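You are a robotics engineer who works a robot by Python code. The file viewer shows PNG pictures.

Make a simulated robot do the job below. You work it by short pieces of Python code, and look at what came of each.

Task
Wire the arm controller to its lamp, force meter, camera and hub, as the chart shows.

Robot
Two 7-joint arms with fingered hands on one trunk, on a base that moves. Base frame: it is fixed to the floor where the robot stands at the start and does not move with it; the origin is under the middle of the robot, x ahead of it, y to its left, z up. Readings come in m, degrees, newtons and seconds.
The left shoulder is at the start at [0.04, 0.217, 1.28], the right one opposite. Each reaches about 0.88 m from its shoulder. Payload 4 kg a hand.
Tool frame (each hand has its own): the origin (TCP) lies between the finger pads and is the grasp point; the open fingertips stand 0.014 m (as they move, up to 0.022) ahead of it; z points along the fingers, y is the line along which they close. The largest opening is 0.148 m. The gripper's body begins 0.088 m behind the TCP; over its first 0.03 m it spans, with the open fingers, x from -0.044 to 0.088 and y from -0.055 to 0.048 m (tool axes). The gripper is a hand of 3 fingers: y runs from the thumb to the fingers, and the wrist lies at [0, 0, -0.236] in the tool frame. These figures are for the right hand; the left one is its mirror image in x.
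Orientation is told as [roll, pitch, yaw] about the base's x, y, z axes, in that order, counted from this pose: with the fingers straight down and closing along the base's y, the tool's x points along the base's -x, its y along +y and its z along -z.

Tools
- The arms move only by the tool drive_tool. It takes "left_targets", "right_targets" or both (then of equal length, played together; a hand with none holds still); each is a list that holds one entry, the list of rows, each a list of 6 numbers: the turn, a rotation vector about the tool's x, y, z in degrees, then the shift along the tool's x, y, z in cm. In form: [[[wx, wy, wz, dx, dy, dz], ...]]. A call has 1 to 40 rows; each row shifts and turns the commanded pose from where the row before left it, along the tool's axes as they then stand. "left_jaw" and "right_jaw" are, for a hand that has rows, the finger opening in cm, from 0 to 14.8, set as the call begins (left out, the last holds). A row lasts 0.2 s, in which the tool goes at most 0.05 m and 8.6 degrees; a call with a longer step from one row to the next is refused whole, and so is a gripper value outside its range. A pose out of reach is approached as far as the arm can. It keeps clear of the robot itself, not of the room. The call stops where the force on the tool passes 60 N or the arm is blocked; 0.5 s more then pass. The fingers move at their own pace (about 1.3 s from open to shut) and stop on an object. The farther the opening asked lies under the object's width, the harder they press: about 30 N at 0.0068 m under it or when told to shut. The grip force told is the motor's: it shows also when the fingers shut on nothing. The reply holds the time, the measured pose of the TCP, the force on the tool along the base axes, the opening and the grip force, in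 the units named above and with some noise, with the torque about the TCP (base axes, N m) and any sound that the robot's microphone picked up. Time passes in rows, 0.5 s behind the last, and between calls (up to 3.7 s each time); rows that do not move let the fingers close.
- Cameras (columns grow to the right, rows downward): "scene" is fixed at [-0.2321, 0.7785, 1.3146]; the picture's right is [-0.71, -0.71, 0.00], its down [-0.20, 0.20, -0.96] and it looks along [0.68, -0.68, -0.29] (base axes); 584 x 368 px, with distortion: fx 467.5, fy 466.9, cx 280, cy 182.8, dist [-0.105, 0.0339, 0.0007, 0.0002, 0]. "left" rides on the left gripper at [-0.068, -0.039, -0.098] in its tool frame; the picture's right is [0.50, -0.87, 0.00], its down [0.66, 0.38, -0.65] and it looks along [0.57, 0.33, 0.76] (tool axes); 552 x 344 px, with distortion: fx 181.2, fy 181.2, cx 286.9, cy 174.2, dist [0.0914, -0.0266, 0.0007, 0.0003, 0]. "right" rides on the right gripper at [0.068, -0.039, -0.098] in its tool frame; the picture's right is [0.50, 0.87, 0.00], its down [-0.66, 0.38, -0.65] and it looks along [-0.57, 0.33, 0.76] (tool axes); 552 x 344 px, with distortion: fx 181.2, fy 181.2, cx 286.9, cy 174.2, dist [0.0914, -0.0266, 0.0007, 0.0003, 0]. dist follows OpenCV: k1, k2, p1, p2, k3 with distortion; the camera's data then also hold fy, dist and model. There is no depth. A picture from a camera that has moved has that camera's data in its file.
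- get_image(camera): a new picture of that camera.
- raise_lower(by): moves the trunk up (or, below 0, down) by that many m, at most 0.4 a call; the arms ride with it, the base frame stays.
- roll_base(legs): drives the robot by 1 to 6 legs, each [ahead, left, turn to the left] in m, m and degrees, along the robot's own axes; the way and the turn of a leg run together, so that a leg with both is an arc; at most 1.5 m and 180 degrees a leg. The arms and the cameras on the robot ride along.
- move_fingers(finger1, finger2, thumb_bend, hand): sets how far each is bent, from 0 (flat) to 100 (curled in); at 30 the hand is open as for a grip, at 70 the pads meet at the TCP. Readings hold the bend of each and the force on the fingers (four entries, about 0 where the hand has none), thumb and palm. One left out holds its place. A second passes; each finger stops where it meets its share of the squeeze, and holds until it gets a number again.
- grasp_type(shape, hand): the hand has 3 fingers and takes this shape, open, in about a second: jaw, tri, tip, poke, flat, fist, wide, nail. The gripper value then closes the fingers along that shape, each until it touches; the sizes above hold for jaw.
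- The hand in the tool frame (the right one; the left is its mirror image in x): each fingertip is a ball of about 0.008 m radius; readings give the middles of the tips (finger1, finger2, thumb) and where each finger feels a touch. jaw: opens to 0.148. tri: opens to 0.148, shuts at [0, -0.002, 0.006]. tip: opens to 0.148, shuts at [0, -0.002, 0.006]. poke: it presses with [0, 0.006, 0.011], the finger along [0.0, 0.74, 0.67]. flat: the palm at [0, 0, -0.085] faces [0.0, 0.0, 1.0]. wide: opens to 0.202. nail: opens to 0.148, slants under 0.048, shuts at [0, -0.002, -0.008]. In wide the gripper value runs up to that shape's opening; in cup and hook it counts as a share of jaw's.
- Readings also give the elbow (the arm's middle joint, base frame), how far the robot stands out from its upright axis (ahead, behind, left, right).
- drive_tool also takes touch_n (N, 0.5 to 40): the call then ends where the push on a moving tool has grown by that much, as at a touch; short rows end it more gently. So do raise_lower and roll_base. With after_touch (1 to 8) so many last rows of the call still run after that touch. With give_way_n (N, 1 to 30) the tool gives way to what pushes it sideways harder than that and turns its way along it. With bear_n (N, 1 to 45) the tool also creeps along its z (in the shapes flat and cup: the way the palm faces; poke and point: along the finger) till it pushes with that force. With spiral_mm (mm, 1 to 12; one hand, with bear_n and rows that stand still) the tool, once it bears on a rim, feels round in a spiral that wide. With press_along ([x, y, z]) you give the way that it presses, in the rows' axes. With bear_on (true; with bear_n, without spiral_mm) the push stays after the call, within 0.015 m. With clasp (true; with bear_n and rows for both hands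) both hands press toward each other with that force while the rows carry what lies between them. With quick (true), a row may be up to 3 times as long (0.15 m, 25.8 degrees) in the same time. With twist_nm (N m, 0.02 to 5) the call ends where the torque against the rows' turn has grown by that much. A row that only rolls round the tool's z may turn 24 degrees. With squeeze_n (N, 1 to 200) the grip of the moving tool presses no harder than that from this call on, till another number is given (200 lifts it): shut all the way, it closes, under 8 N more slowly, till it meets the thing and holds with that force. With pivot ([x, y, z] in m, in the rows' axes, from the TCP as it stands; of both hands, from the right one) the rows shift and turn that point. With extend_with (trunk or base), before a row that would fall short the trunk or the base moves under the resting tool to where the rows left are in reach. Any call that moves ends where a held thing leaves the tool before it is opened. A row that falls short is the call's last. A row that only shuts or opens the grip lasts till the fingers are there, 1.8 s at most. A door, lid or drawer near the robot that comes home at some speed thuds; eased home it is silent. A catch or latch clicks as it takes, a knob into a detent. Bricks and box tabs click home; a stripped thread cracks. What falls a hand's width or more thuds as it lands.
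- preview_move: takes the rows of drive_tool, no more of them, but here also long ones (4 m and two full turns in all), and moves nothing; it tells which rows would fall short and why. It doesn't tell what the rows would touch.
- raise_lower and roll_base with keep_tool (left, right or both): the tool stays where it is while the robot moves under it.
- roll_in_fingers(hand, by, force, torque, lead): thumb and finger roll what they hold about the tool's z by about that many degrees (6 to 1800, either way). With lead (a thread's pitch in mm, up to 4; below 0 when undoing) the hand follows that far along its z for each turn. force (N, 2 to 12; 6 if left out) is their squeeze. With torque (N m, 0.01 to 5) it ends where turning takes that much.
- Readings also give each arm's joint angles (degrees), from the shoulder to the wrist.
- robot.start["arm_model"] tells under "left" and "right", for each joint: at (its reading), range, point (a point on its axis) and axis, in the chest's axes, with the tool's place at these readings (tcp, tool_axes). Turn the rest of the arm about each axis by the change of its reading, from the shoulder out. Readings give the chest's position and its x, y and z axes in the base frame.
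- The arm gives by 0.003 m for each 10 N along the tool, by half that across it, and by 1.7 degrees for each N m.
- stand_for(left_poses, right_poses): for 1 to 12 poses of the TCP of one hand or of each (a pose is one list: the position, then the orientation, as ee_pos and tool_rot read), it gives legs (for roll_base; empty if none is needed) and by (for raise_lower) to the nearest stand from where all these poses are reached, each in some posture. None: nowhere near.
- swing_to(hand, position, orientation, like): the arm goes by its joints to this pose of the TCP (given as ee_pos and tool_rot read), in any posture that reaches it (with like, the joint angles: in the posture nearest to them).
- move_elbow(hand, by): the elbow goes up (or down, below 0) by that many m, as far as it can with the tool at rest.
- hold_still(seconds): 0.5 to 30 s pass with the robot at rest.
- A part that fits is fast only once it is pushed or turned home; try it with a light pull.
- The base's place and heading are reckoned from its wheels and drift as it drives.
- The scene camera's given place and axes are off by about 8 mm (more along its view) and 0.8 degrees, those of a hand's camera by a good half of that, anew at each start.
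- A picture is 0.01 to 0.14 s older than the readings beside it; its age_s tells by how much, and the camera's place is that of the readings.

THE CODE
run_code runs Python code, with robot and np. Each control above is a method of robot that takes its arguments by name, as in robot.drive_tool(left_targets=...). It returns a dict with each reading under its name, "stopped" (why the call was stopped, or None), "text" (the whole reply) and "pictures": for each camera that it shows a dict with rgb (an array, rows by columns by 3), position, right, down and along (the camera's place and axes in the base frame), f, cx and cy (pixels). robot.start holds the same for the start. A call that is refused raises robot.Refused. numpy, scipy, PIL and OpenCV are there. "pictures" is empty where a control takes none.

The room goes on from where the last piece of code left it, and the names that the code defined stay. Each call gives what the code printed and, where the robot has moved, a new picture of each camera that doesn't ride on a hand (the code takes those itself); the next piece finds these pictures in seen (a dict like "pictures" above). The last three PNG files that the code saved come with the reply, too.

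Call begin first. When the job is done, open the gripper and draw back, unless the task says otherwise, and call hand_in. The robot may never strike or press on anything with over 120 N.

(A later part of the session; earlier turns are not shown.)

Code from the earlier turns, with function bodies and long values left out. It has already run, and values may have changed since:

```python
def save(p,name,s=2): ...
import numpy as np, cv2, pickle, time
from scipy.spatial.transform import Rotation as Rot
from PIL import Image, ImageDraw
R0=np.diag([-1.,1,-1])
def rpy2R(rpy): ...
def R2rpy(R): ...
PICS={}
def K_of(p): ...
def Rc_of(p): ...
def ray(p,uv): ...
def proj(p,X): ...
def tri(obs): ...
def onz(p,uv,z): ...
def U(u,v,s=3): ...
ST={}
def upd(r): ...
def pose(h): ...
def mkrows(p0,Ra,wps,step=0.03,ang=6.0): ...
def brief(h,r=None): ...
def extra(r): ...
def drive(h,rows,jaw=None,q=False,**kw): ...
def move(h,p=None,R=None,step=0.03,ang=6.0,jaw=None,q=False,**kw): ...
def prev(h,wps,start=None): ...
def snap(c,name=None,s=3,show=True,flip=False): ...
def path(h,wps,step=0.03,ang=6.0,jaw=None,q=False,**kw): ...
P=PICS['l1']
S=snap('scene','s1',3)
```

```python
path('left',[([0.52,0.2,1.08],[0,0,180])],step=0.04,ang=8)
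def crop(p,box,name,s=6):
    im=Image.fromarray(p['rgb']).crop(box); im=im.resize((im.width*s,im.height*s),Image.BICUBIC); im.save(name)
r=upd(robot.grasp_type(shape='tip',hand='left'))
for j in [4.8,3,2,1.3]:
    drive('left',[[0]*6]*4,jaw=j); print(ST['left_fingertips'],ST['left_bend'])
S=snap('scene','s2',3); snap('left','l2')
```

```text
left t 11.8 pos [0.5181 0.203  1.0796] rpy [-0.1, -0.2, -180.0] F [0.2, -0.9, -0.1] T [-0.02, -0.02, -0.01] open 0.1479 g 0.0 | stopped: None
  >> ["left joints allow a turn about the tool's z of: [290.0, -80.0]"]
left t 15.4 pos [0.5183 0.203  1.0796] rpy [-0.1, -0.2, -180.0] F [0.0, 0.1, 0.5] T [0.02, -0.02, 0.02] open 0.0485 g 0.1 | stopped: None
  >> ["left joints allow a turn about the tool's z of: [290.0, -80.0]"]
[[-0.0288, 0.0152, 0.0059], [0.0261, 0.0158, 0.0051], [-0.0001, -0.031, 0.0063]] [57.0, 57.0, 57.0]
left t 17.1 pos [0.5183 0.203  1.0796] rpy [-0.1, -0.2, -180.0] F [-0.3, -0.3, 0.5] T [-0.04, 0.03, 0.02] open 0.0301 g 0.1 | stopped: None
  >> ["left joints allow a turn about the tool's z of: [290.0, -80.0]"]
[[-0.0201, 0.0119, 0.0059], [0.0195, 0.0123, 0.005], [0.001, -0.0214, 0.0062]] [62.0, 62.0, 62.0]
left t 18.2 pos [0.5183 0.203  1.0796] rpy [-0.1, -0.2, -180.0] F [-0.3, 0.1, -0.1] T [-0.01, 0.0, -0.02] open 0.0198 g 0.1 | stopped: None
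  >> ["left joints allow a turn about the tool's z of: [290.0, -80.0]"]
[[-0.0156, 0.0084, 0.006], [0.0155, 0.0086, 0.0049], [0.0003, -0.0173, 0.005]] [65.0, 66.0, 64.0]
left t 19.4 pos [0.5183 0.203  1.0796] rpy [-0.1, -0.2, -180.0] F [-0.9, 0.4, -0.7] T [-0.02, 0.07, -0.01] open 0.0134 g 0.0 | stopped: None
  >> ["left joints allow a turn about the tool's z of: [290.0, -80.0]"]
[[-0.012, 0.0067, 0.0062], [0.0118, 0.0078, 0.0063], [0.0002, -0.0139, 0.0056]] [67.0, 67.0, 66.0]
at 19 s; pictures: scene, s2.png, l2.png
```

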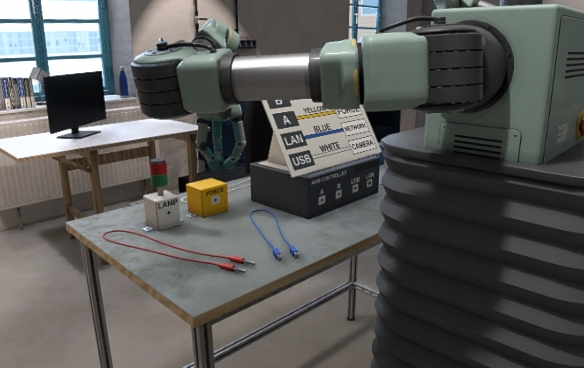

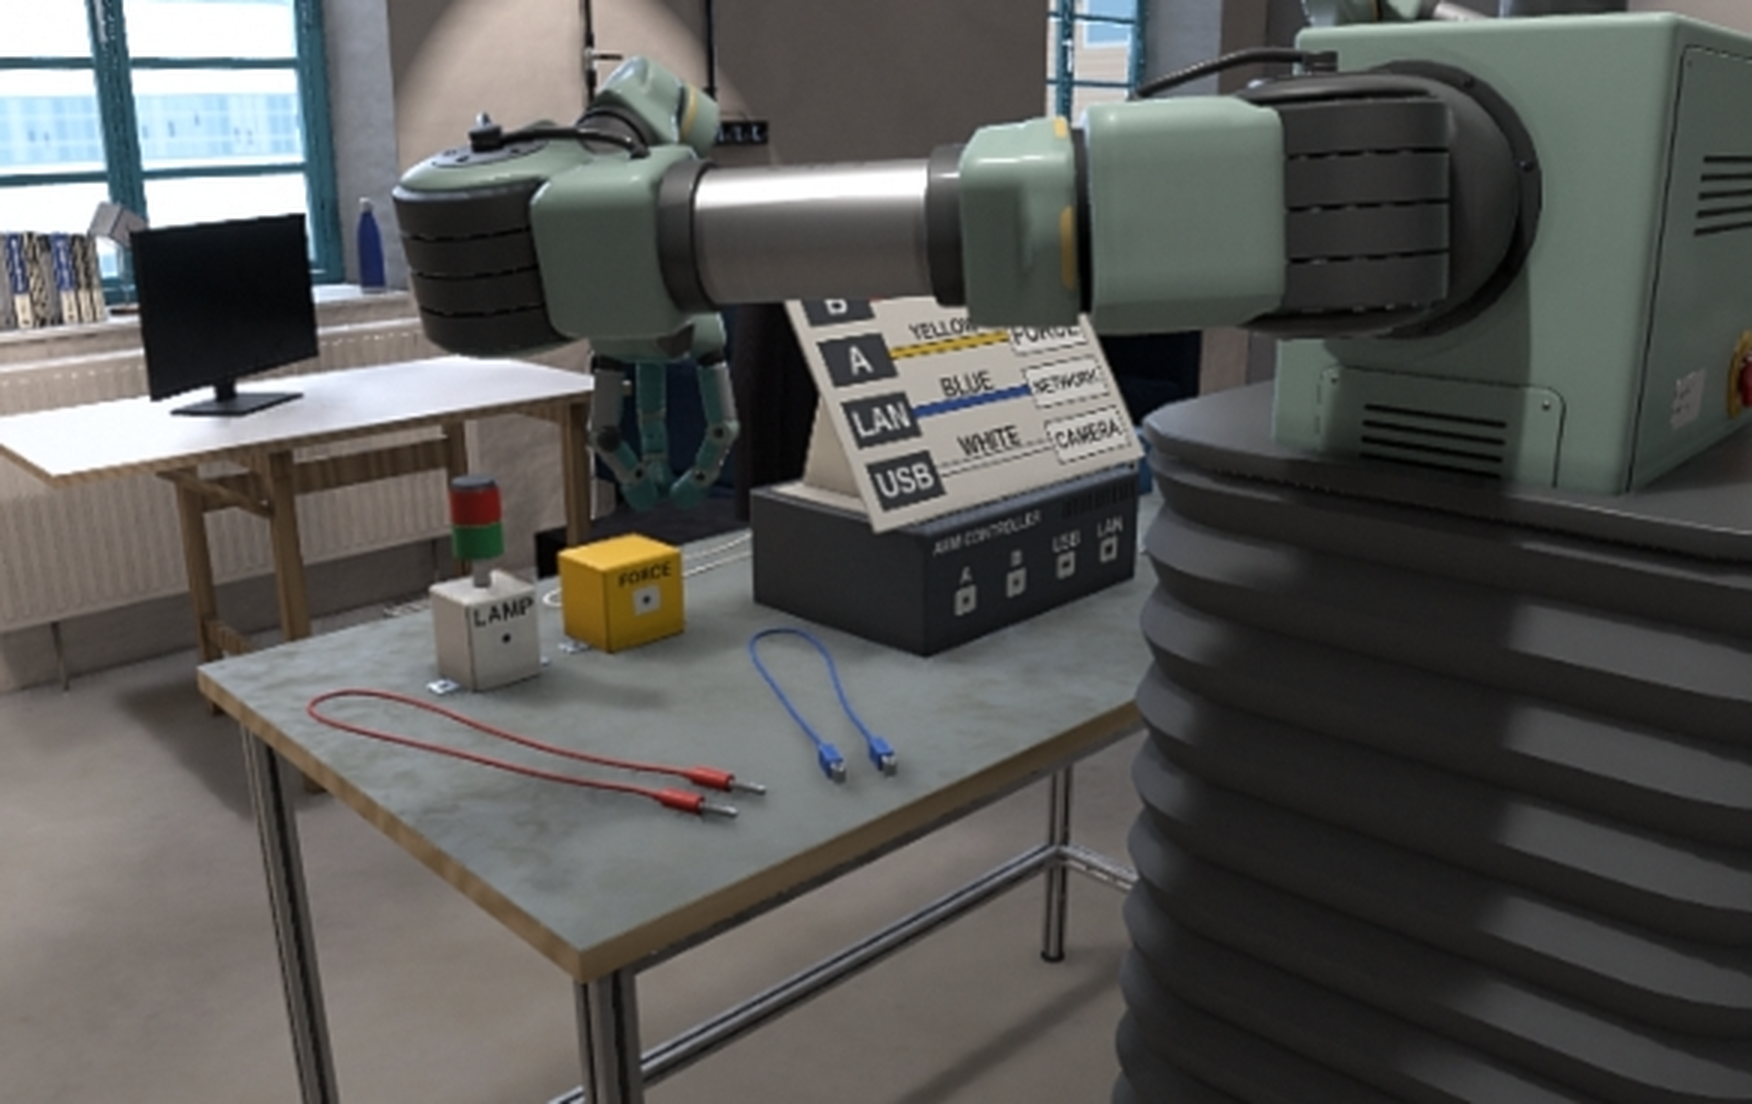

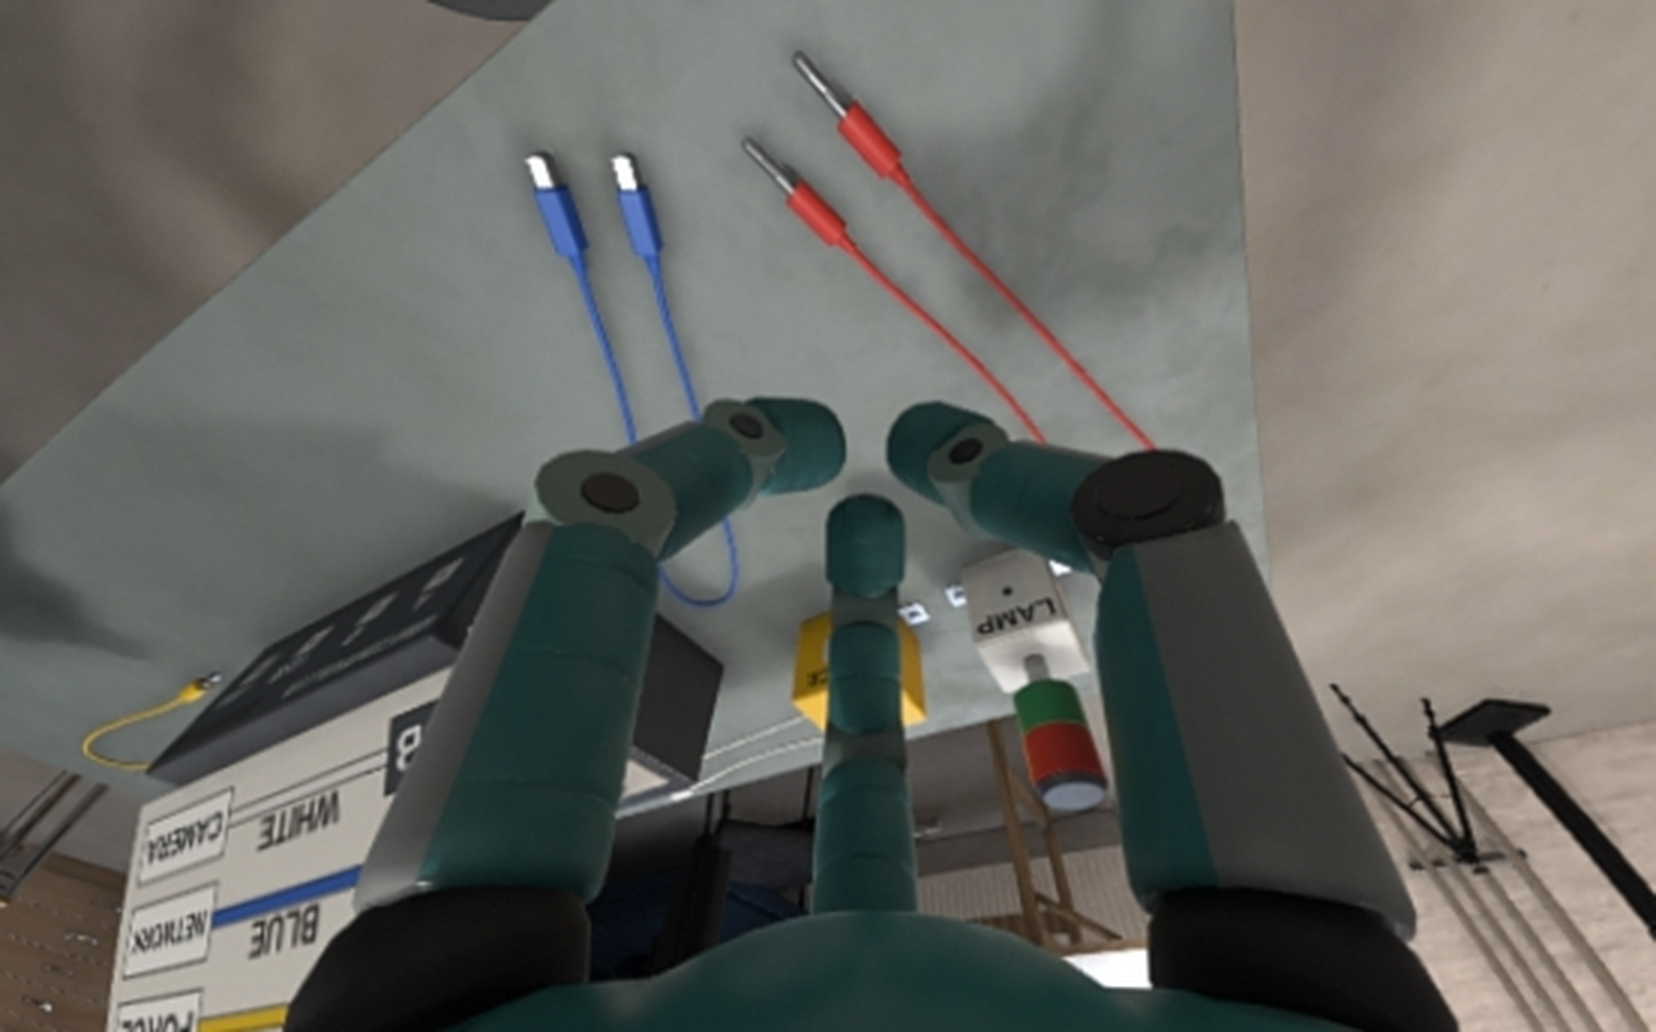

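```python
def Rz(a): return Rot.from_euler('z',a,degrees=True).as_matrix()
def Ry(a): return Rot.from_euler('y',a,degrees=True).as_matrix()
def Rx(a): return Rot.from_euler('x',a,degrees=True).as_matrix()
def ori(psi,tilt=0,az=0):
    # hand spun by psi about its own axis, tilted so the fingers lean toward azimuth az
    return Rz(az)@Ry(-tilt)@Rz(psi)@R0
BOX={'table':([0.385,-0.93,0.80],[1.03,0.375,0.85]),'ctrl':([0.555,-0.458,0.85],[0.79,-0.115,0.972]),
 'lamp':([0.775,0.145,0.85],[0.85,0.22,0.95]),'lamp2':([0.79,0.16,0.95],[0.832,0.2,1.03]),'force':([0.77,-0.012,0.85],[0.85,0.08,0.94]),
 'cam':([0.757,-0.617,0.85],[0.84,-0.545,0.99]),'hub':([0.753,-0.797,0.85],[0.84,-0.685,0.94])}
def dbox(P,lo,hi):
    d=np.maximum(np.array(lo)-P,P-np.array(hi)); return np.linalg.norm(np.maximum(d,0),axis=1)+np.minimum(d.max(1),0)
def dchart(P):
    a=np.array([0.577,0,0.975]);b=np.array([0.72,0,1.228]);u=(b-a)/np.linalg.norm(b-a);n=np.array([u[2],0,-u[0]])
    Q=np.c_[(P-a)@u,P[:,1],(P-a)@n]
    return np.minimum(dbox(Q,[0,-0.49,0],[np.linalg.norm(b-a),-0.07,0.008]),dbox(P,[0.66,-0.44,0.97],[0.775,-0.12,1.1]))
def handpts(h,r=(0.02,0.02,0.02)):
    pts=[];m=1 if h=='right' else -1
    for az,rr in zip([30,150,-90],r):
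        d=np.array([m*np.cos(np.radians(az)),np.sin(np.radians(az)),0])
        tip=d*rr+[0,0,0.006]; kn=d*(0.047+max(0,rr-0.014)*0.33)+[0,0,-0.038]; ba=d*0.038+[0,0,-0.088]
        pts.append([*tip,0.008])
        for t in(.33,.66,1): pts.append([*(tip+(kn-tip)*t),0.008+0.003*t])
        for t in(.5,1): pts.append([*(kn+(ba-kn)*t),0.012])
    for z in(-0.125,-0.16,-0.2,-0.236): pts.append([0,0,z,0.05])
    pts.append([m*0.068,-0.039,-0.105,0.022])
    return np.array(pts)
OFF=np.zeros(3)
def clear(h,p,R,r=(0.02,)*3):
    H=handpts(h,r);P=H[:,:3]@R.T+p-OFF
    d={k:(dbox(P,*v)-H[:,3]).min() for k,v in BOX.items()}; d['chart']=(dchart(P)-H[:,3]).min()
    k=min(d,key=d.get); return k,round(d[k],4)
def clearpath(h,wps,r=(0.02,)*3):
    p0,Ra=pose(h);best=('',9)
    for p1,R1 in wps:
        p1=np.array(p1,float);rv=Rot.from_matrix(Ra.T@R1).as_rotvec()
        for t in np.linspace(0,1,21):
            c=clear(h,p0+(p1-p0)*t,Ra@Rot.from_rotvec(rv*t).as_matrix(),r)
            if c[1]<best[1]: best=c
        p0,Ra=p1,R1
    return best
OPEN=(0.082,)*3
cal_r=[([0.46,-0.42,1.16],ori(-20,10)),([0.47,-0.25,1.13],ori(-50,10)),([0.44,-0.3,1.0],ori(-30,0)),([0.43,-0.4,0.98],ori(10,15)),([0.45,-0.36,1.08],ori(45,40)),([0.45,-0.38,0.98],ori(90,45)),([0.47,-0.33,1.1],ori(90,65)),([0.47,-0.3,1.08],ori(140,70))]
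print(clearpath('right',cal_r,OPEN))
for w in cal_r: print(clear('right',np.array(w[0]),w[1],OPEN))
prev('right',cal_r)
```

```text
('ctrl', np.float64(0.0317))
('chart', np.float64(0.1187))
('chart', np.float64(0.0981))
('ctrl', np.float64(0.0317))
('ctrl', np.float64(0.0574))
('chart', np.float64(0.1283))
('ctrl', np.float64(0.0671))
('ctrl', np.float64(0.1231))
('ctrl', np.float64(0.1031))
right hand would fall short: row 6, 7, 8 (row 6: joint 5 at its end (1 is at the shoulder); short by 0.049 m and 22.0 degrees; the last pose is in reach with the trunk moved by 0.05 m; with extend_with the robot looks for a place from which the rows are in reach)
right fingertips at the last pose, as now bent (base frame): [[0.484, -0.377, 1.105], [0.447, -0.286, 1.002], [0.493, -0.237, 1.128]]
at 19 s; pictures: scene
```

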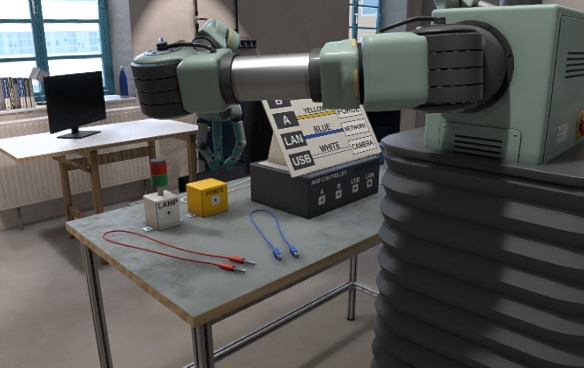

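```python
AM=robot.start['arm_model']
def fk(h,q,full=False):
    m=AM[h];R=np.eye(3);t=np.zeros(3);pts=[];axs=[]
    for i in range(7):
        a=np.array(m['axis'][i]);a=a/np.linalg.norm(a);c=np.array(m['point'][i])
        pts.append(R@c+t);axs.append(R@a)
        Ri=cv2.Rodrigues(a*np.radians(q[i]-m['at'][i]))[0]
        t=R@(c-Ri@c)+t;R=R@Ri
    p=R@np.array(m['tcp'])+t;Rt=R@np.array(m['tool_axes']).T
    return (p,Rt,np.array(pts),np.array(axs)) if full else (p,Rt)
def chest(): return np.array(ST['chest position']),np.array(ST['chest axes']).T
for h in['left','right']:
    p,R,pts,axs=fk(h,ST[h+'_joint angles'],True);c,C=chest();print(C@p+c,R2rpy(C@R),pose(h)[0],ST[h+'_tool_rot'],ST[h+'_joint angles']);print(pts@C.T+c)
def ik(h,p,R,q0,c=None,C=None,it=60):
    if c is None: c,C=chest()
    if C is None: C=np.eye(3)
    pt=C.T@(np.array(p)-c);Rt=C.T@R;q=np.array(q0,float);rg=np.array(AM[h]['range'])
    for k in range(it):
        pp,RR,pts,axs=fk(h,q,True)
        e=np.r_[pt-pp,0.3*Rot.from_matrix(Rt@RR.T).as_rotvec()]
        if np.linalg.norm(e)<2e-4: break
        J=np.r_[np.cross(axs,pp-pts).T,0.3*axs.T]
        dq=np.degrees(J.T@np.linalg.solve(J@J.T+2e-4*np.eye(6),e));dq*=min(1,25/np.abs(dq).max())
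        q=np.clip(q+dq,rg[:,0],rg[:,1])
    return q,np.linalg.norm(e),C@pts[3]+c
def iks(h,p,R,c=None,C=None,n=30,seed=0):
    rg=np.array(AM[h]['range']);rs=np.random.RandomState(seed);out=[]
    for i in range(n):
        q0=rs.uniform(rg[:,0],rg[:,1])*0.8;q0[:4]=[rs.uniform(0,130),rs.uniform(10,90),rs.uniform(-110,30),rs.uniform(40,130)]
        q,e,el=ik(h,p,R,q0,c,C)
        if e<1e-3: out.append((np.minimum(q-rg[:,0],rg[:,1]-q).min(),q,el))
    out.sort(key=lambda x:-x[0]);return out
for m,q,el in iks('right',[0.5,-0.4,0.9],ori(90,45),n=40): print(round(m),q.round(),el.round(2))
```

```text
[0.5143 0.2025 1.083 ] [  -0.1028   -0.0493 -179.8935] [0.5183 0.203  1.0796] [-0.1, -0.2, -180.0] [85.2, 38.1, -75.7, 96.9, -137.7, 127.3, 102.9]
[[0.0402 0.1446 1.2816]
 [0.0402 0.2147 1.2817]
 [0.1262 0.2823 1.2746]
 [0.3452 0.4172 1.2638]
 [0.4169 0.359  1.2806]
 [0.5146 0.202  1.3187]
 [0.5145 0.2021 1.2637]]
[ 0.375 -0.5    1.204] [  0.3546  -0.464  -39.8268] [ 0.3793 -0.4997  1.2024] [0.1, -0.2, -39.8] [126.5, 78.9, -103.2, 100.2, -135.5, 143.2, 95.9]
[[ 0.0402 -0.1483  1.2814]
 [ 0.0402 -0.2184  1.2814]
 [ 0.0571 -0.3259  1.2939]
 [ 0.1239 -0.5712  1.3345]
 [ 0.2099 -0.5674  1.3719]
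 [ 0.3727 -0.4999  1.4397]
 [ 0.3732 -0.4999  1.3847]]
30 [  70.   72. -110.  114.   21.  -47.  -78.] [ 0.17 -0.56  1.23]
30 [ 53.  73. -89. 114.  26. -49. -88.] [ 0.15 -0.56  1.2 ]
30 [  68.   73. -108.  114.   22.  -47.  -80.] [ 0.16 -0.56  1.22]
30 [ 50.  73. -85. 114.  27. -49. -89.] [ 0.14 -0.56  1.2 ]
30 [ 57.  73. -94. 114.  25. -48. -86.] [ 0.15 -0.56  1.21]
30 [ 55.  73. -92. 114.  26. -48. -87.] [ 0.15 -0.56  1.2 ]
30 [ 48.  73. -83. 114.  28. -49. -90.] [ 0.14 -0.56  1.19]
30 [ 43.  73. -77. 114.  29. -50. -93.] [ 0.14 -0.56  1.19]
30 [  15.   67.  -40.  114.   38.  -56. -110.] [ 0.1  -0.55  1.13]
30 [   7.   61.  -26.  114.   42.  -60. -119.] [ 0.09 -0.53  1.1 ]
30 [ 31.  72. -61. 114.  32. -52. -99.] [ 0.12 -0.56  1.17]
30 [  19.   68.  -45.  114.   37.  -54. -107.] [ 0.11 -0.55  1.14]
30 [   2.   55.  -16.  114.   46.  -65. -127.] [ 0.08 -0.51  1.07]
30 [ 52.  73. -87. 114.  27. -49. -88.] [ 0.15 -0.56  1.2 ]
30 [   4.   58.  -21.  114.   44.  -62. -123.] [ 0.08 -0.52  1.08]
30 [  12.   65.  -35.  114.   39.  -57. -112.] [ 0.1  -0.54  1.12]
27 [  78.   71. -120.  114.   19.  -47.  -73.] [ 0.18 -0.56  1.24]
14 [   2.   23.   16.  114.   55.  -90. -158.] [ 0.08 -0.37  0.95]
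12 [  83.  -11.  127.  114.    7. -100.   84.] [ 0.4  -0.17  1.22]
6 [  70.  -17.  110.  114.   17. -109.  105.] [ 0.37 -0.14  1.15]
5 [  94.   66. -142.  114.   11.  -46.  -59.] [ 0.21 -0.55  1.27]
4 [  44.  -19.   78.  114.   36. -117.  140.] [ 0.29 -0.13  1.03]
3 [  53.  -20.   89.  114.   30. -115.  128.] [ 0.32 -0.12  1.07]
0 [  20.   -6.   46.  114.   51. -112.  172.] [ 0.18 -0.2   0.94]
0 [  20.   -6.   46.  114.   51. -112.  172.] [ 0.18 -0.2   0.94]
at 19 s; pictures: none, as the robot has not moved
```

```python
def show(h,p,R,c=None,n=24):
    s=iks(h,np.array(p,float),R,c=c,n=n);print(h,p,len(s))
    for sg in(1,-1):
        b=[x for x in s if x[1][5]*sg>0]
        b=[x for x in b if x[2][2]>1.05]
        if b:
            for x in [b[0],max(b,key=lambda x:x[2][2]*(x[0]>12))]: print('   ',round(x[0]),x[1].round(),x[2].round(2))
show('right',[0.38,-0.5,1.2],ori(-40))
show('right',[0.45,-0.4,0.87],ori(90))
show('right',[0.53,-0.25,0.9],ori(90,45))
show('right',[0.73,-0.6,0.9],ori(90,45))
show('right',[0.73,-0.74,0.9],ori(90,45))
show('left',[0.53,-0.17,0.9],ori(90,45))
show('left',[0.75,0.18,0.9],ori(90,45))
show('left',[0.75,0.03,0.9],ori(90,45))
show('left',[0.5,0.2,0.87],ori(90))
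show('left',[0.5,0.2,0.87],ori(-70))
show('left',[0.5,0.2,0.87],ori(90,40,-160))
```

```text
right [0.38, -0.5, 1.2] 16
    30 [-12. 117.  13.  99. -96. 104. 112.] [ 0.1  -0.54  1.44]
    23 [-10. 124.   4.  99. -86.  94. 112.] [ 0.1  -0.52  1.48]
    4 [  92.    1.   62.   99.  -26. -160.  -82.] [ 0.4  -0.25  1.31]
    4 [  92.    1.   62.   99.  -26. -160.  -82.] [ 0.4  -0.25  1.31]
right [0.45, -0.4, 0.87] 19
    39 [  70.   62.  -95.   95. -125.   81.   13.] [ 0.23 -0.53  1.21]
    39 [  70.   62.  -95.   95. -125.   81.   13.] [ 0.23 -0.53  1.21]
    49 [  47.   60.  -61.   95.  100.  -99. -118.] [ 0.2  -0.52  1.15]
    49 [  47.   60.  -61.   95.  100.  -99. -118.] [ 0.2  -0.52  1.15]
right [0.53, -0.25, 0.9] 10
    26 [ 54.  53. -86. 118.  35. -79. -75.] [ 0.24 -0.49  1.14]
    26 [ 61.  52. -96. 118.  34. -77. -70.] [ 0.25 -0.49  1.16]
right [0.73, -0.6, 0.9] 0
right [0.73, -0.74, 0.9] 0
left [0.53, -0.17, 0.9] 17
    0 [  81.  -20. -123.   76. -164.   88.   93.] [0.37 0.07 1.21]
    0 [  81.  -20. -123.   76. -164.   88.   93.] [0.37 0.07 1.21]
    10 [  53.  -13.  -85.   76.   41. -108.  -60.] [0.32 0.11 1.07]
    10 [  53.  -13.  -85.   76.   41. -108.  -60.] [0.32 0.11 1.07]
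left [0.75, 0.18, 0.9] 21
    14 [  79.   21. -115.   61. -150.   42.   69.] [0.38 0.32 1.2 ]
    14 [  79.   21. -115.   61. -150.   42.   69.] [0.38 0.32 1.2 ]
    46 [  70.   23.  -94.   62.   49.  -50. -101.] [0.37 0.33 1.16]
    25 [  82.   19. -122.   62.   53.  -38.  -85.] [0.39 0.31 1.22]
left [0.75, 0.03, 0.9] 19
    21 [  79.    0. -121.   48. -143.   46.   72.] [0.4  0.19 1.2 ]
    21 [  79.    0. -121.   48. -143.   46.   72.] [0.4  0.19 1.2 ]
    26 [ 68.   3. -90.  48.  47. -58. -96.] [0.38 0.21 1.15]
    25 [  76.    2. -111.   48.   56.  -51.  -87.] [0.39 0.2  1.18]
left [0.5, 0.2, 0.87] 16
    40 [  78.   36. -105.   92. -124.   82.   36.] [0.34 0.41 1.21]
    40 [  78.   36. -105.   92. -124.   82.   36.] [0.34 0.41 1.21]
    52 [  58.   36.  -72.   92.   99. -108.  -93.] [0.31 0.4  1.12]
    52 [  58.   36.  -72.   92.   99. -108.  -93.] [0.31 0.4  1.12]
left [0.5, 0.2, 0.87] 13
    38 [  81.   36. -109.   92. -121.   78. -122.] [0.35 0.4  1.22]
    38 [  81.   36. -109.   92. -121.   78. -122.] [0.35 0.4  1.22]
    52 [  59.   36.  -74.   92.   99. -107.  107.] [0.31 0.41 1.13]
    44 [  77.   36. -103.   92.  102.  -83.  103.] [0.34 0.41 1.21]
left [0.5, 0.2, 0.87] 17
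    0 [  66.    8.  -57.   12. -164.  142.  148.] [0.38 0.24 1.15]
    0 [  66.    8.  -57.   12. -164.  142.  148.] [0.38 0.24 1.15]
    11 [  68.   -2.   84.   13.  -19. -142.   64.] [0.38 0.23 1.15]
    11 [  68.   -2.   84.   13.  -19. -142.   64.] [0.38 0.23 1.15]
at 19 s; pictures: none, as the robot has not moved
```

```python
def still(h,n=1,**kw): return drive(h,[[0]*6]*n,q=True,**kw)
def go(h,p,R,step=0.035,ang=7.5,r=None,minc=0.01,**kw):
    p=np.array(p,float)
    if r is None: r=[float(np.hypot(*t[:2])) for t in ST[h+'_fingertips']]
    c=clearpath(h,[(p,R)],r)
    if c[1]<minc: raise Exception(f'clearance {c}')
    return move(h,p,R,step=step,ang=ang,**kw)
def sheet(names,out,s=1,cols=2):
    ims=[PICS[n]['rgb'] for n in names]
    while len(ims)%cols: ims.append(np.zeros_like(ims[0]))
    im=Image.fromarray(np.vstack([np.hstack(ims[i:i+cols]) for i in range(0,len(ims),cols)]))
    im.resize((int(im.width*s),int(im.height*s)),Image.LANCZOS).save(out)
cal_r=[([0.46,-0.42,1.16],ori(-20,10)),([0.47,-0.25,1.13],ori(-50,10)),([0.44,-0.3,1.0],ori(-30,0)),([0.43,-0.22,0.99],ori(-75,0)),([0.43,-0.4,0.98],ori(10,15)),([0.45,-0.36,1.08],ori(45,30))]
for i,(p,R) in enumerate(cal_r):
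    go('right',p,R); upd(robot.hold_still(seconds=0.5)); snap('right',f'cr{i}',show=False)
sheet([f'cr{i}' for i in range(6)],'sheet.png',1.5)
```

```text
right t 20.9 pos [ 0.4596 -0.4216  1.1601] rpy [3.6, -9.4, -20.3] F [-0.1, -0.6, -0.2] T [0.0, -0.03, 0.02] open 0.1477 g 0.0 | stopped: None
  >> ["right joints allow a turn about the tool's z of: [70.0, -280.0]"]
right t 23.1 pos [ 0.4692 -0.2492  1.1299] rpy [7.5, -6.3, -50.5] F [-0.4, -0.1, 0.5] T [0.0, 0.01, -0.02] open 0.1477 g 0.1 | stopped: None
  >> ["right joints allow a turn about the tool's z of: [30.0, -350.0]"]
right t 25.1 pos [ 0.439  -0.3005  0.9983] rpy [0.2, 0.0, -30.1] F [0.4, -0.3, -0.3] T [0.01, 0.02, 0.0] open 0.1477 g 0.0 | stopped: None
  >> ["right joints allow a turn about the tool's z of: [30.0, -330.0]"]
right t 27.9 pos [ 0.4306 -0.2215  0.9907] rpy [-0.1, -0.1, -74.3] F [-0.8, 0.2, 0.5] T [-0.02, -0.01, 0.0] open 0.1477 g 0.0 | stopped: None
  >> ["right joints allow a turn about the tool's z of: [0.0, -360.0]"]
right t 31.8 pos [ 0.4267 -0.3995  0.9816] rpy [-3.0, -15.1, 10.2] F [0.4, 0.2, 0.2] T [-0.01, -0.01, -0.03] open 0.1477 g 0.1 | stopped: None
  >> ["right joints allow a turn about the tool's z of: [80.0, -270.0]"]
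right t 34.1 pos [ 0.4513 -0.3612  1.0787] rpy [-21.9, -20.9, 48.8] F [0.0, -0.1, 0.0] T [-0.03, -0.01, 0.01] open 0.1477 g 0.1 | stopped: None
  >> ["right joints allow a turn about the tool's z of: [130.0, -250.0]"]
at 35 s; pictures: scene, sheet.png
```

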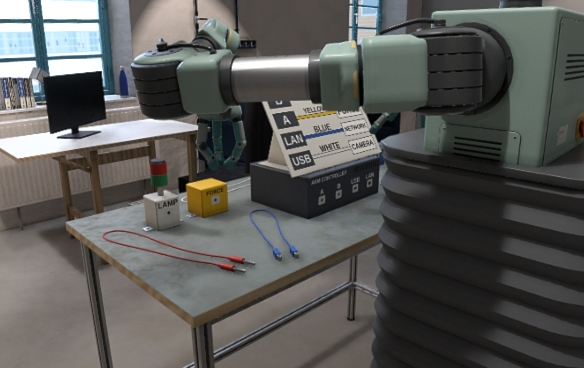

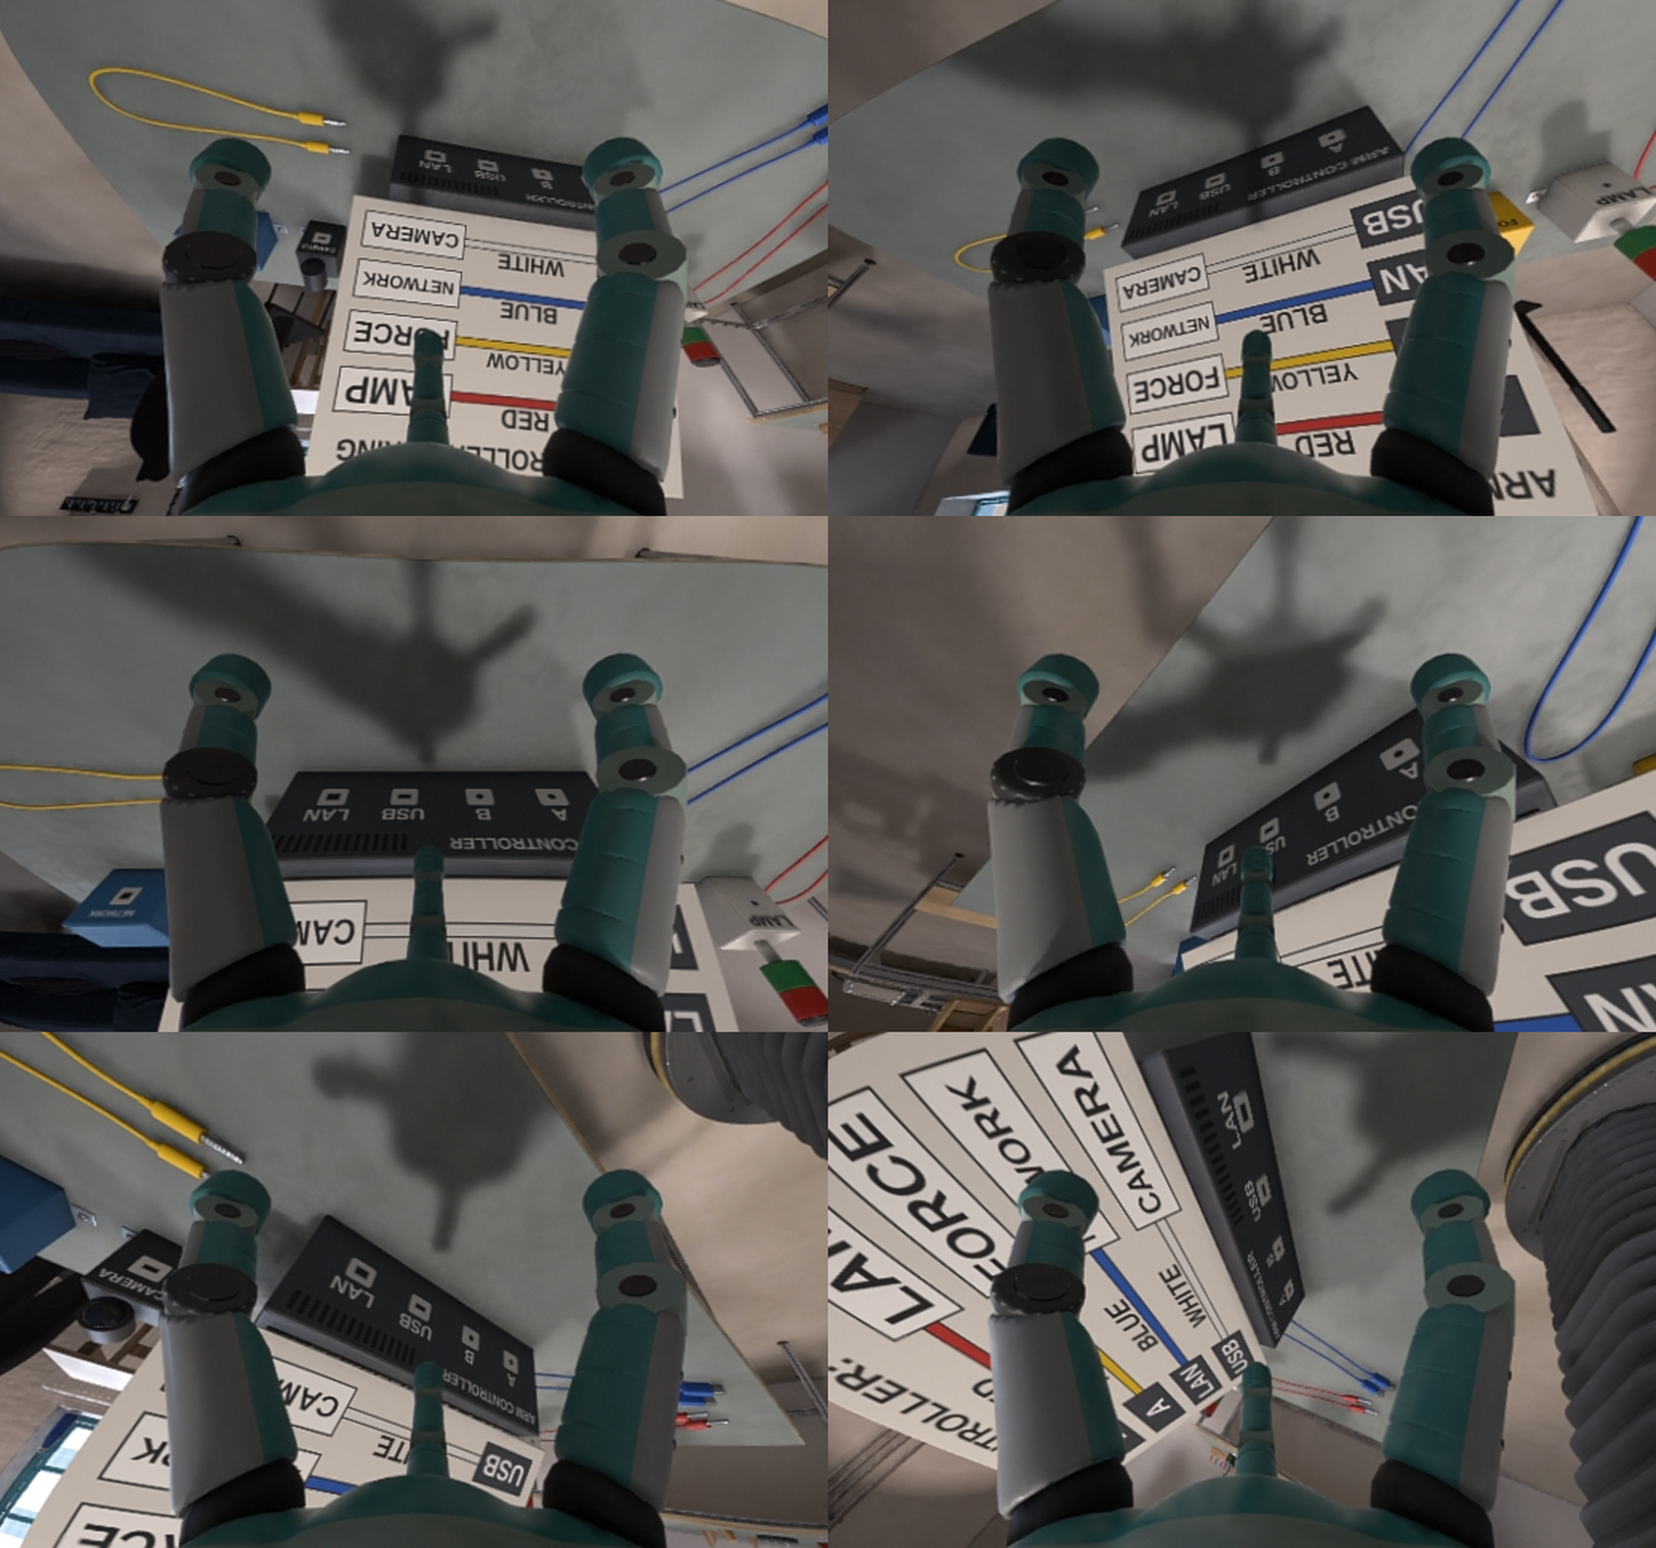

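```python
_extra=extra
def extra(r):
    out=[l for l in r['text'].split('\n') if not l.startswith(('left_','right_','time','trunk travel','robot x','stands out','chest ','left joints allow','right joints allow'))]
    if out: print('  >>',out)
print(ST['right_joint angles'])
pr,Rr_=np.array([0.42,-0.68,1.17]),ori(90,35,-30)
show('right',pr,Rr_)
prev('right',[(pr,Rr_)])
```

```text
[62.3, 76.6, -56.6, 132.8, -143.9, 97.0, 70.3]
right [ 0.42 -0.68  1.17] 20
    38 [  55.   97.  -45.   95. -126.   82.    8.] [ 0.03 -0.58  1.31]
    15 [ -7. 132. -36.  95. -57.  23.  10.] [ 0.09 -0.5   1.51]
    48 [  83.   95.  -68.   95.  100.  -88. -124.] [ 0.03 -0.58  1.29]
    27 [   6.  120.  -29.   95.  112.  -43. -137.] [ 0.05 -0.54  1.45]
every row is in reach
right fingertips at the last pose, as now bent (base frame): [[0.359, -0.725, 1.145], [0.429, -0.602, 1.144], [0.481, -0.713, 1.215]]
at 35 s; pictures: scene
```

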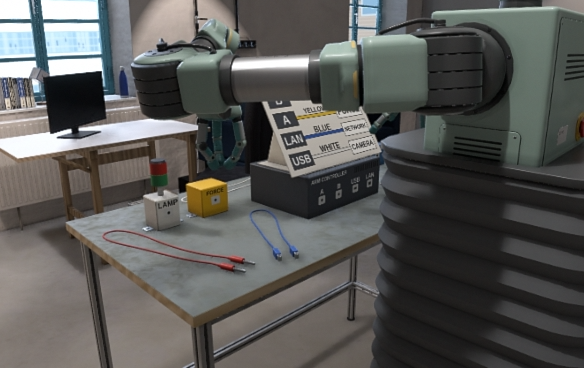

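```python
def swing(h,p,R,like=None):
    kw={} if like is None else {'like':[float(x) for x in like]}
    r=upd(robot.swing_to(hand=h,position=[float(x) for x in p],orientation=[float(x) for x in R2rpy(R)],**kw));brief(h,r);extra(r);print(ST[h+'_joint angles'],ST[h+'_elbow']);return r
go('right',pr,Rr_); print(ST['right_joint angles'])
snap('right','cr6')
try: swing('right',pr,Rr_,[70,96,-60,95,95,-85,-124])
except robot.Refused as e: print(e)
```

```text
right t 37.2 pos [ 0.4195 -0.6767  1.173 ] rpy [-35.1, 0.1, 59.7] F [0.2, 0.1, 0.2] T [0.02, 0.0, -0.03] open 0.1477 g 0.1 | stopped: None
[62.1, 97.5, -48.8, 96.8, -128.5, 86.2, 7.1]
right t 43.2 pos [ 0.4201 -0.6796  1.1696] rpy [-35.0, -0.2, 59.7] F [0.0, 0.2, -0.1] T [0.01, -0.01, 0.0] open 0.1477 g 0.1 | stopped: None
[61.0, 97.4, -47.9, 95.6, 102.3, -85.8, -123.9] [0.0274, -0.5789, 1.302]
at 43 s; pictures: scene, cr6.png
```

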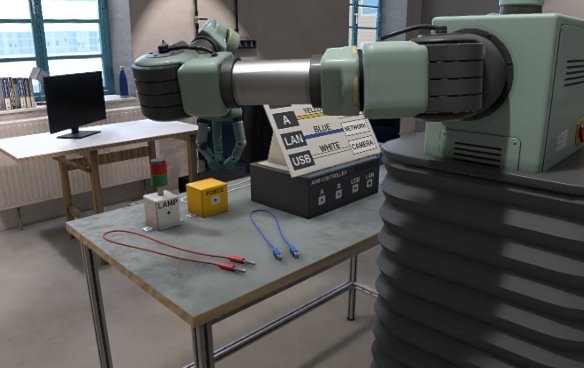

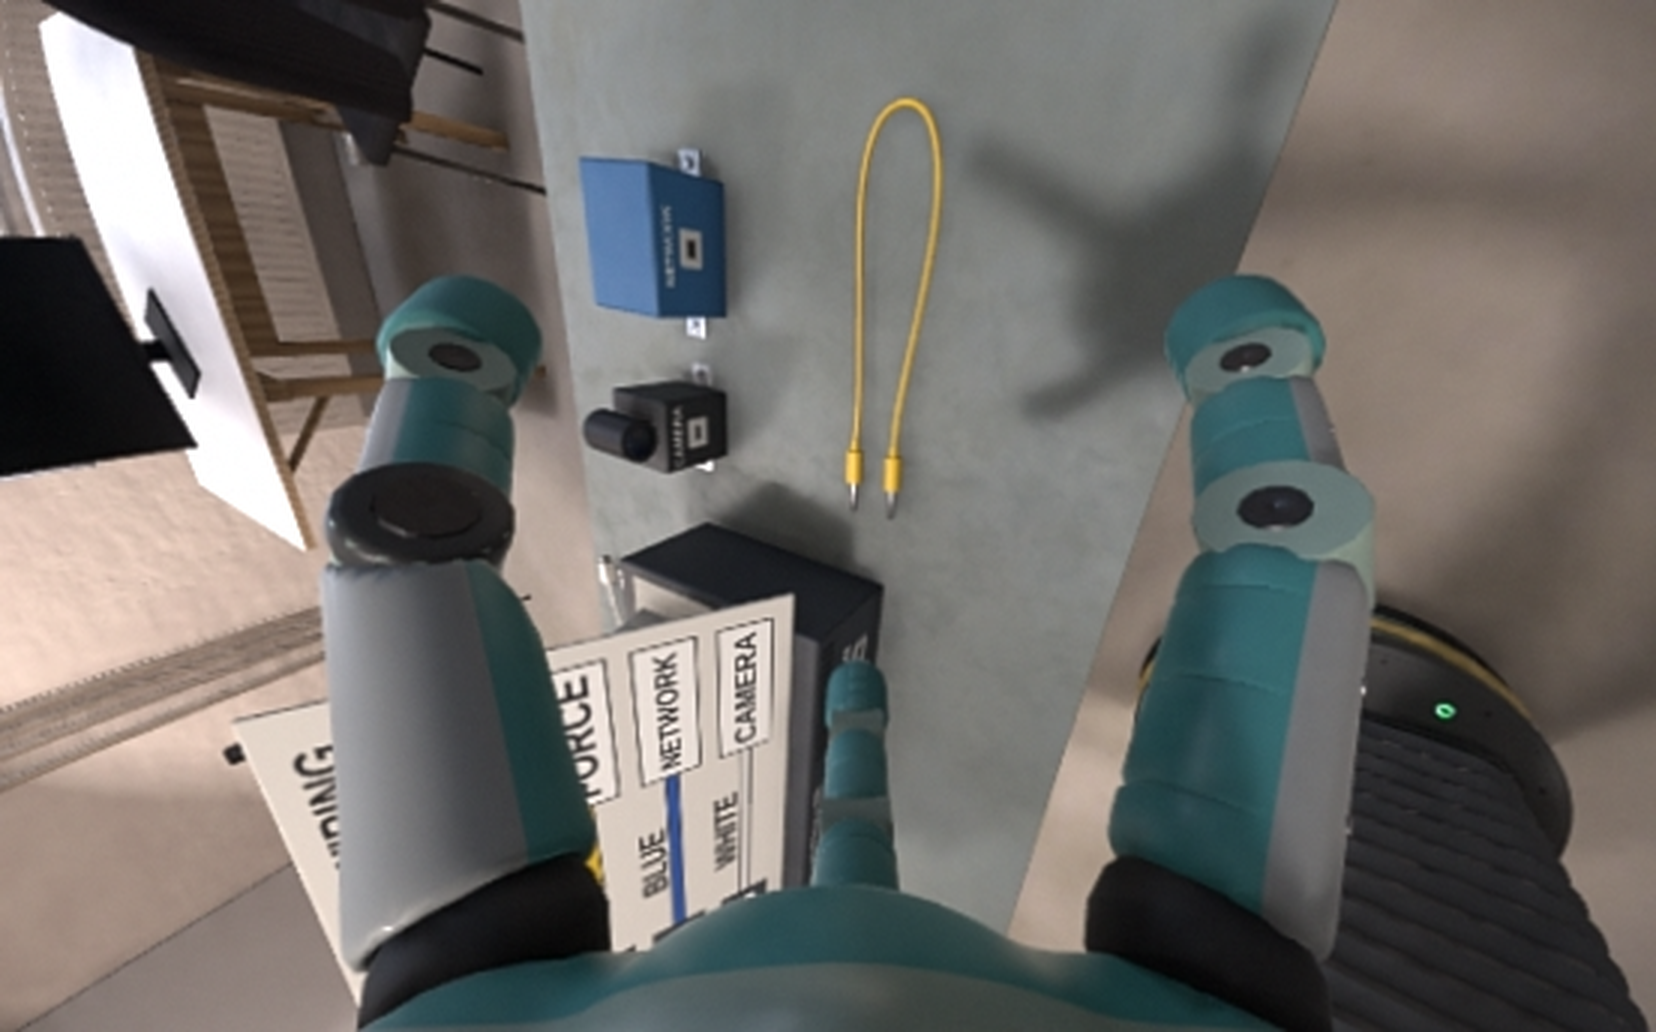

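```python
upd(robot.grasp_type(shape='tip',hand='right'))
still('right',6,jaw=1.5)
cal2=[([0.5,-0.45,1.06],ori(80,50)),([0.5,-0.41,0.92],ori(90,45)),([0.5,-0.33,0.91],ori(70,45)),([0.5,-0.25,0.92],ori(110,45)),([0.5,-0.19,0.92],ori(50,35)),([0.5,-0.27,1.06],ori(30,30)),([0.51,-0.3,1.08],ori(130,60))]
print(clearpath('right',cal2)); r=prev('right',cal2)
```

```text
('ctrl', np.float64(0.028))
every row is in reach
right fingertips at the last pose, as now bent (base frame): [[0.514, -0.315, 1.078], [0.506, -0.295, 1.064], [0.519, -0.29, 1.087]]
at 48 s; pictures: scene
```

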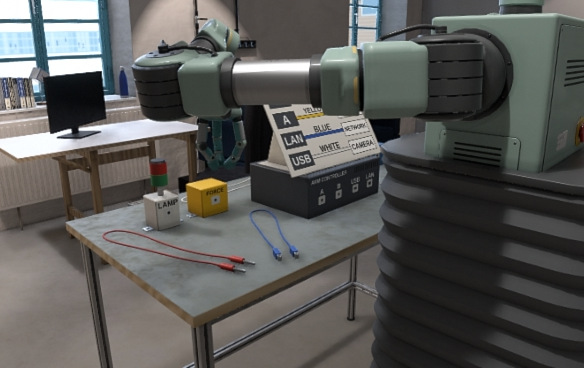

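```python
for i,(p,R) in enumerate(cal2):
    r=go('right',p,R)
    if r['stopped']: break
    upd(robot.hold_still(seconds=0.5)); snap('right',f'cr{i+7}',show=False); print(ST['right_joint angles'],ST['right_elbow'])
sheet([f'cr{i}' for i in range(7,13)],'sheet.png',1.5)
```

```text
right t 50.0 pos [ 0.4968 -0.449   1.0582] rpy [-49.2, -7.7, 83.9] F [-0.1, 0.0, 0.1] T [0.04, 0.01, 0.01] open 0.0143 g 0.1 | stopped: None
[50.6, 89.2, -63.9, 123.8, 54.7, -49.5, -100.8] [0.071, -0.5832, 1.2685]
right t 52.7 pos [ 0.503  -0.4104  0.9229] rpy [-45.2, 0.3, 90.3] F [1.1, 0.2, -0.5] T [-0.04, -0.01, 0.01] open 0.0143 g 0.0 | stopped: None
[43.3, 76.2, -73.4, 116.4, 33.8, -49.7, -96.9] [0.1247, -0.5628, 1.1998]
right t 54.4 pos [ 0.4995 -0.3319  0.9091] rpy [-43.3, -14.2, 75.2] F [0.6, -0.5, -0.8] T [0.02, 0.02, -0.01] open 0.0143 g 0.0 | stopped: None
[38.4, 66.2, -68.7, 122.5, 33.6, -67.7, -67.9] [0.1566, -0.5416, 1.1504]
right t 56.7 pos [ 0.5    -0.2488  0.9204] rpy [-43.2, 14.3, 104.5] F [-0.2, 1.5, -0.8] T [0.0, -0.01, -0.01] open 0.0143 g 0.0 | stopped: None
[47.7, 55.3, -78.5, 127.3, 37.9, -87.3, -94.9] [0.2171, -0.5008, 1.1269]
right t 59.5 pos [ 0.4996 -0.1894  0.9199] rpy [-27.9, -21.6, 55.5] F [-0.1, 0.5, -0.5] T [-0.01, -0.02, -0.02] open 0.0143 g 0.0 | stopped: None
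[42.6, 41.9, -62.9, 124.6, 59.3, -107.9, -38.0] [0.2436, -0.4406, 1.0765]
right t 61.6 pos [ 0.5028 -0.2701  1.06  ] rpy [-16.1, -25.7, 33.5] F [0.3, 0.3, -0.7] T [0.01, -0.01, -0.03] open 0.0143 g 0.1 | stopped: None
[60.8, 54.9, -54.4, 128.6, 95.0, -117.3, -18.8] [0.2505, -0.5004, 1.1807]
right t 65.3 pos [ 0.5078 -0.3012  1.0782] rpy [-52.9, 33.9, 112.9] F [-0.6, 0.3, -0.1] T [0.0, 0.01, 0.01] open 0.0143 g 0.0 | stopped: None
[51.1, 68.9, -64.0, 141.0, 41.4, -87.2, -118.7] [0.1684, -0.5488, 1.1937]
at 66 s; pictures: scene, sheet.png
```

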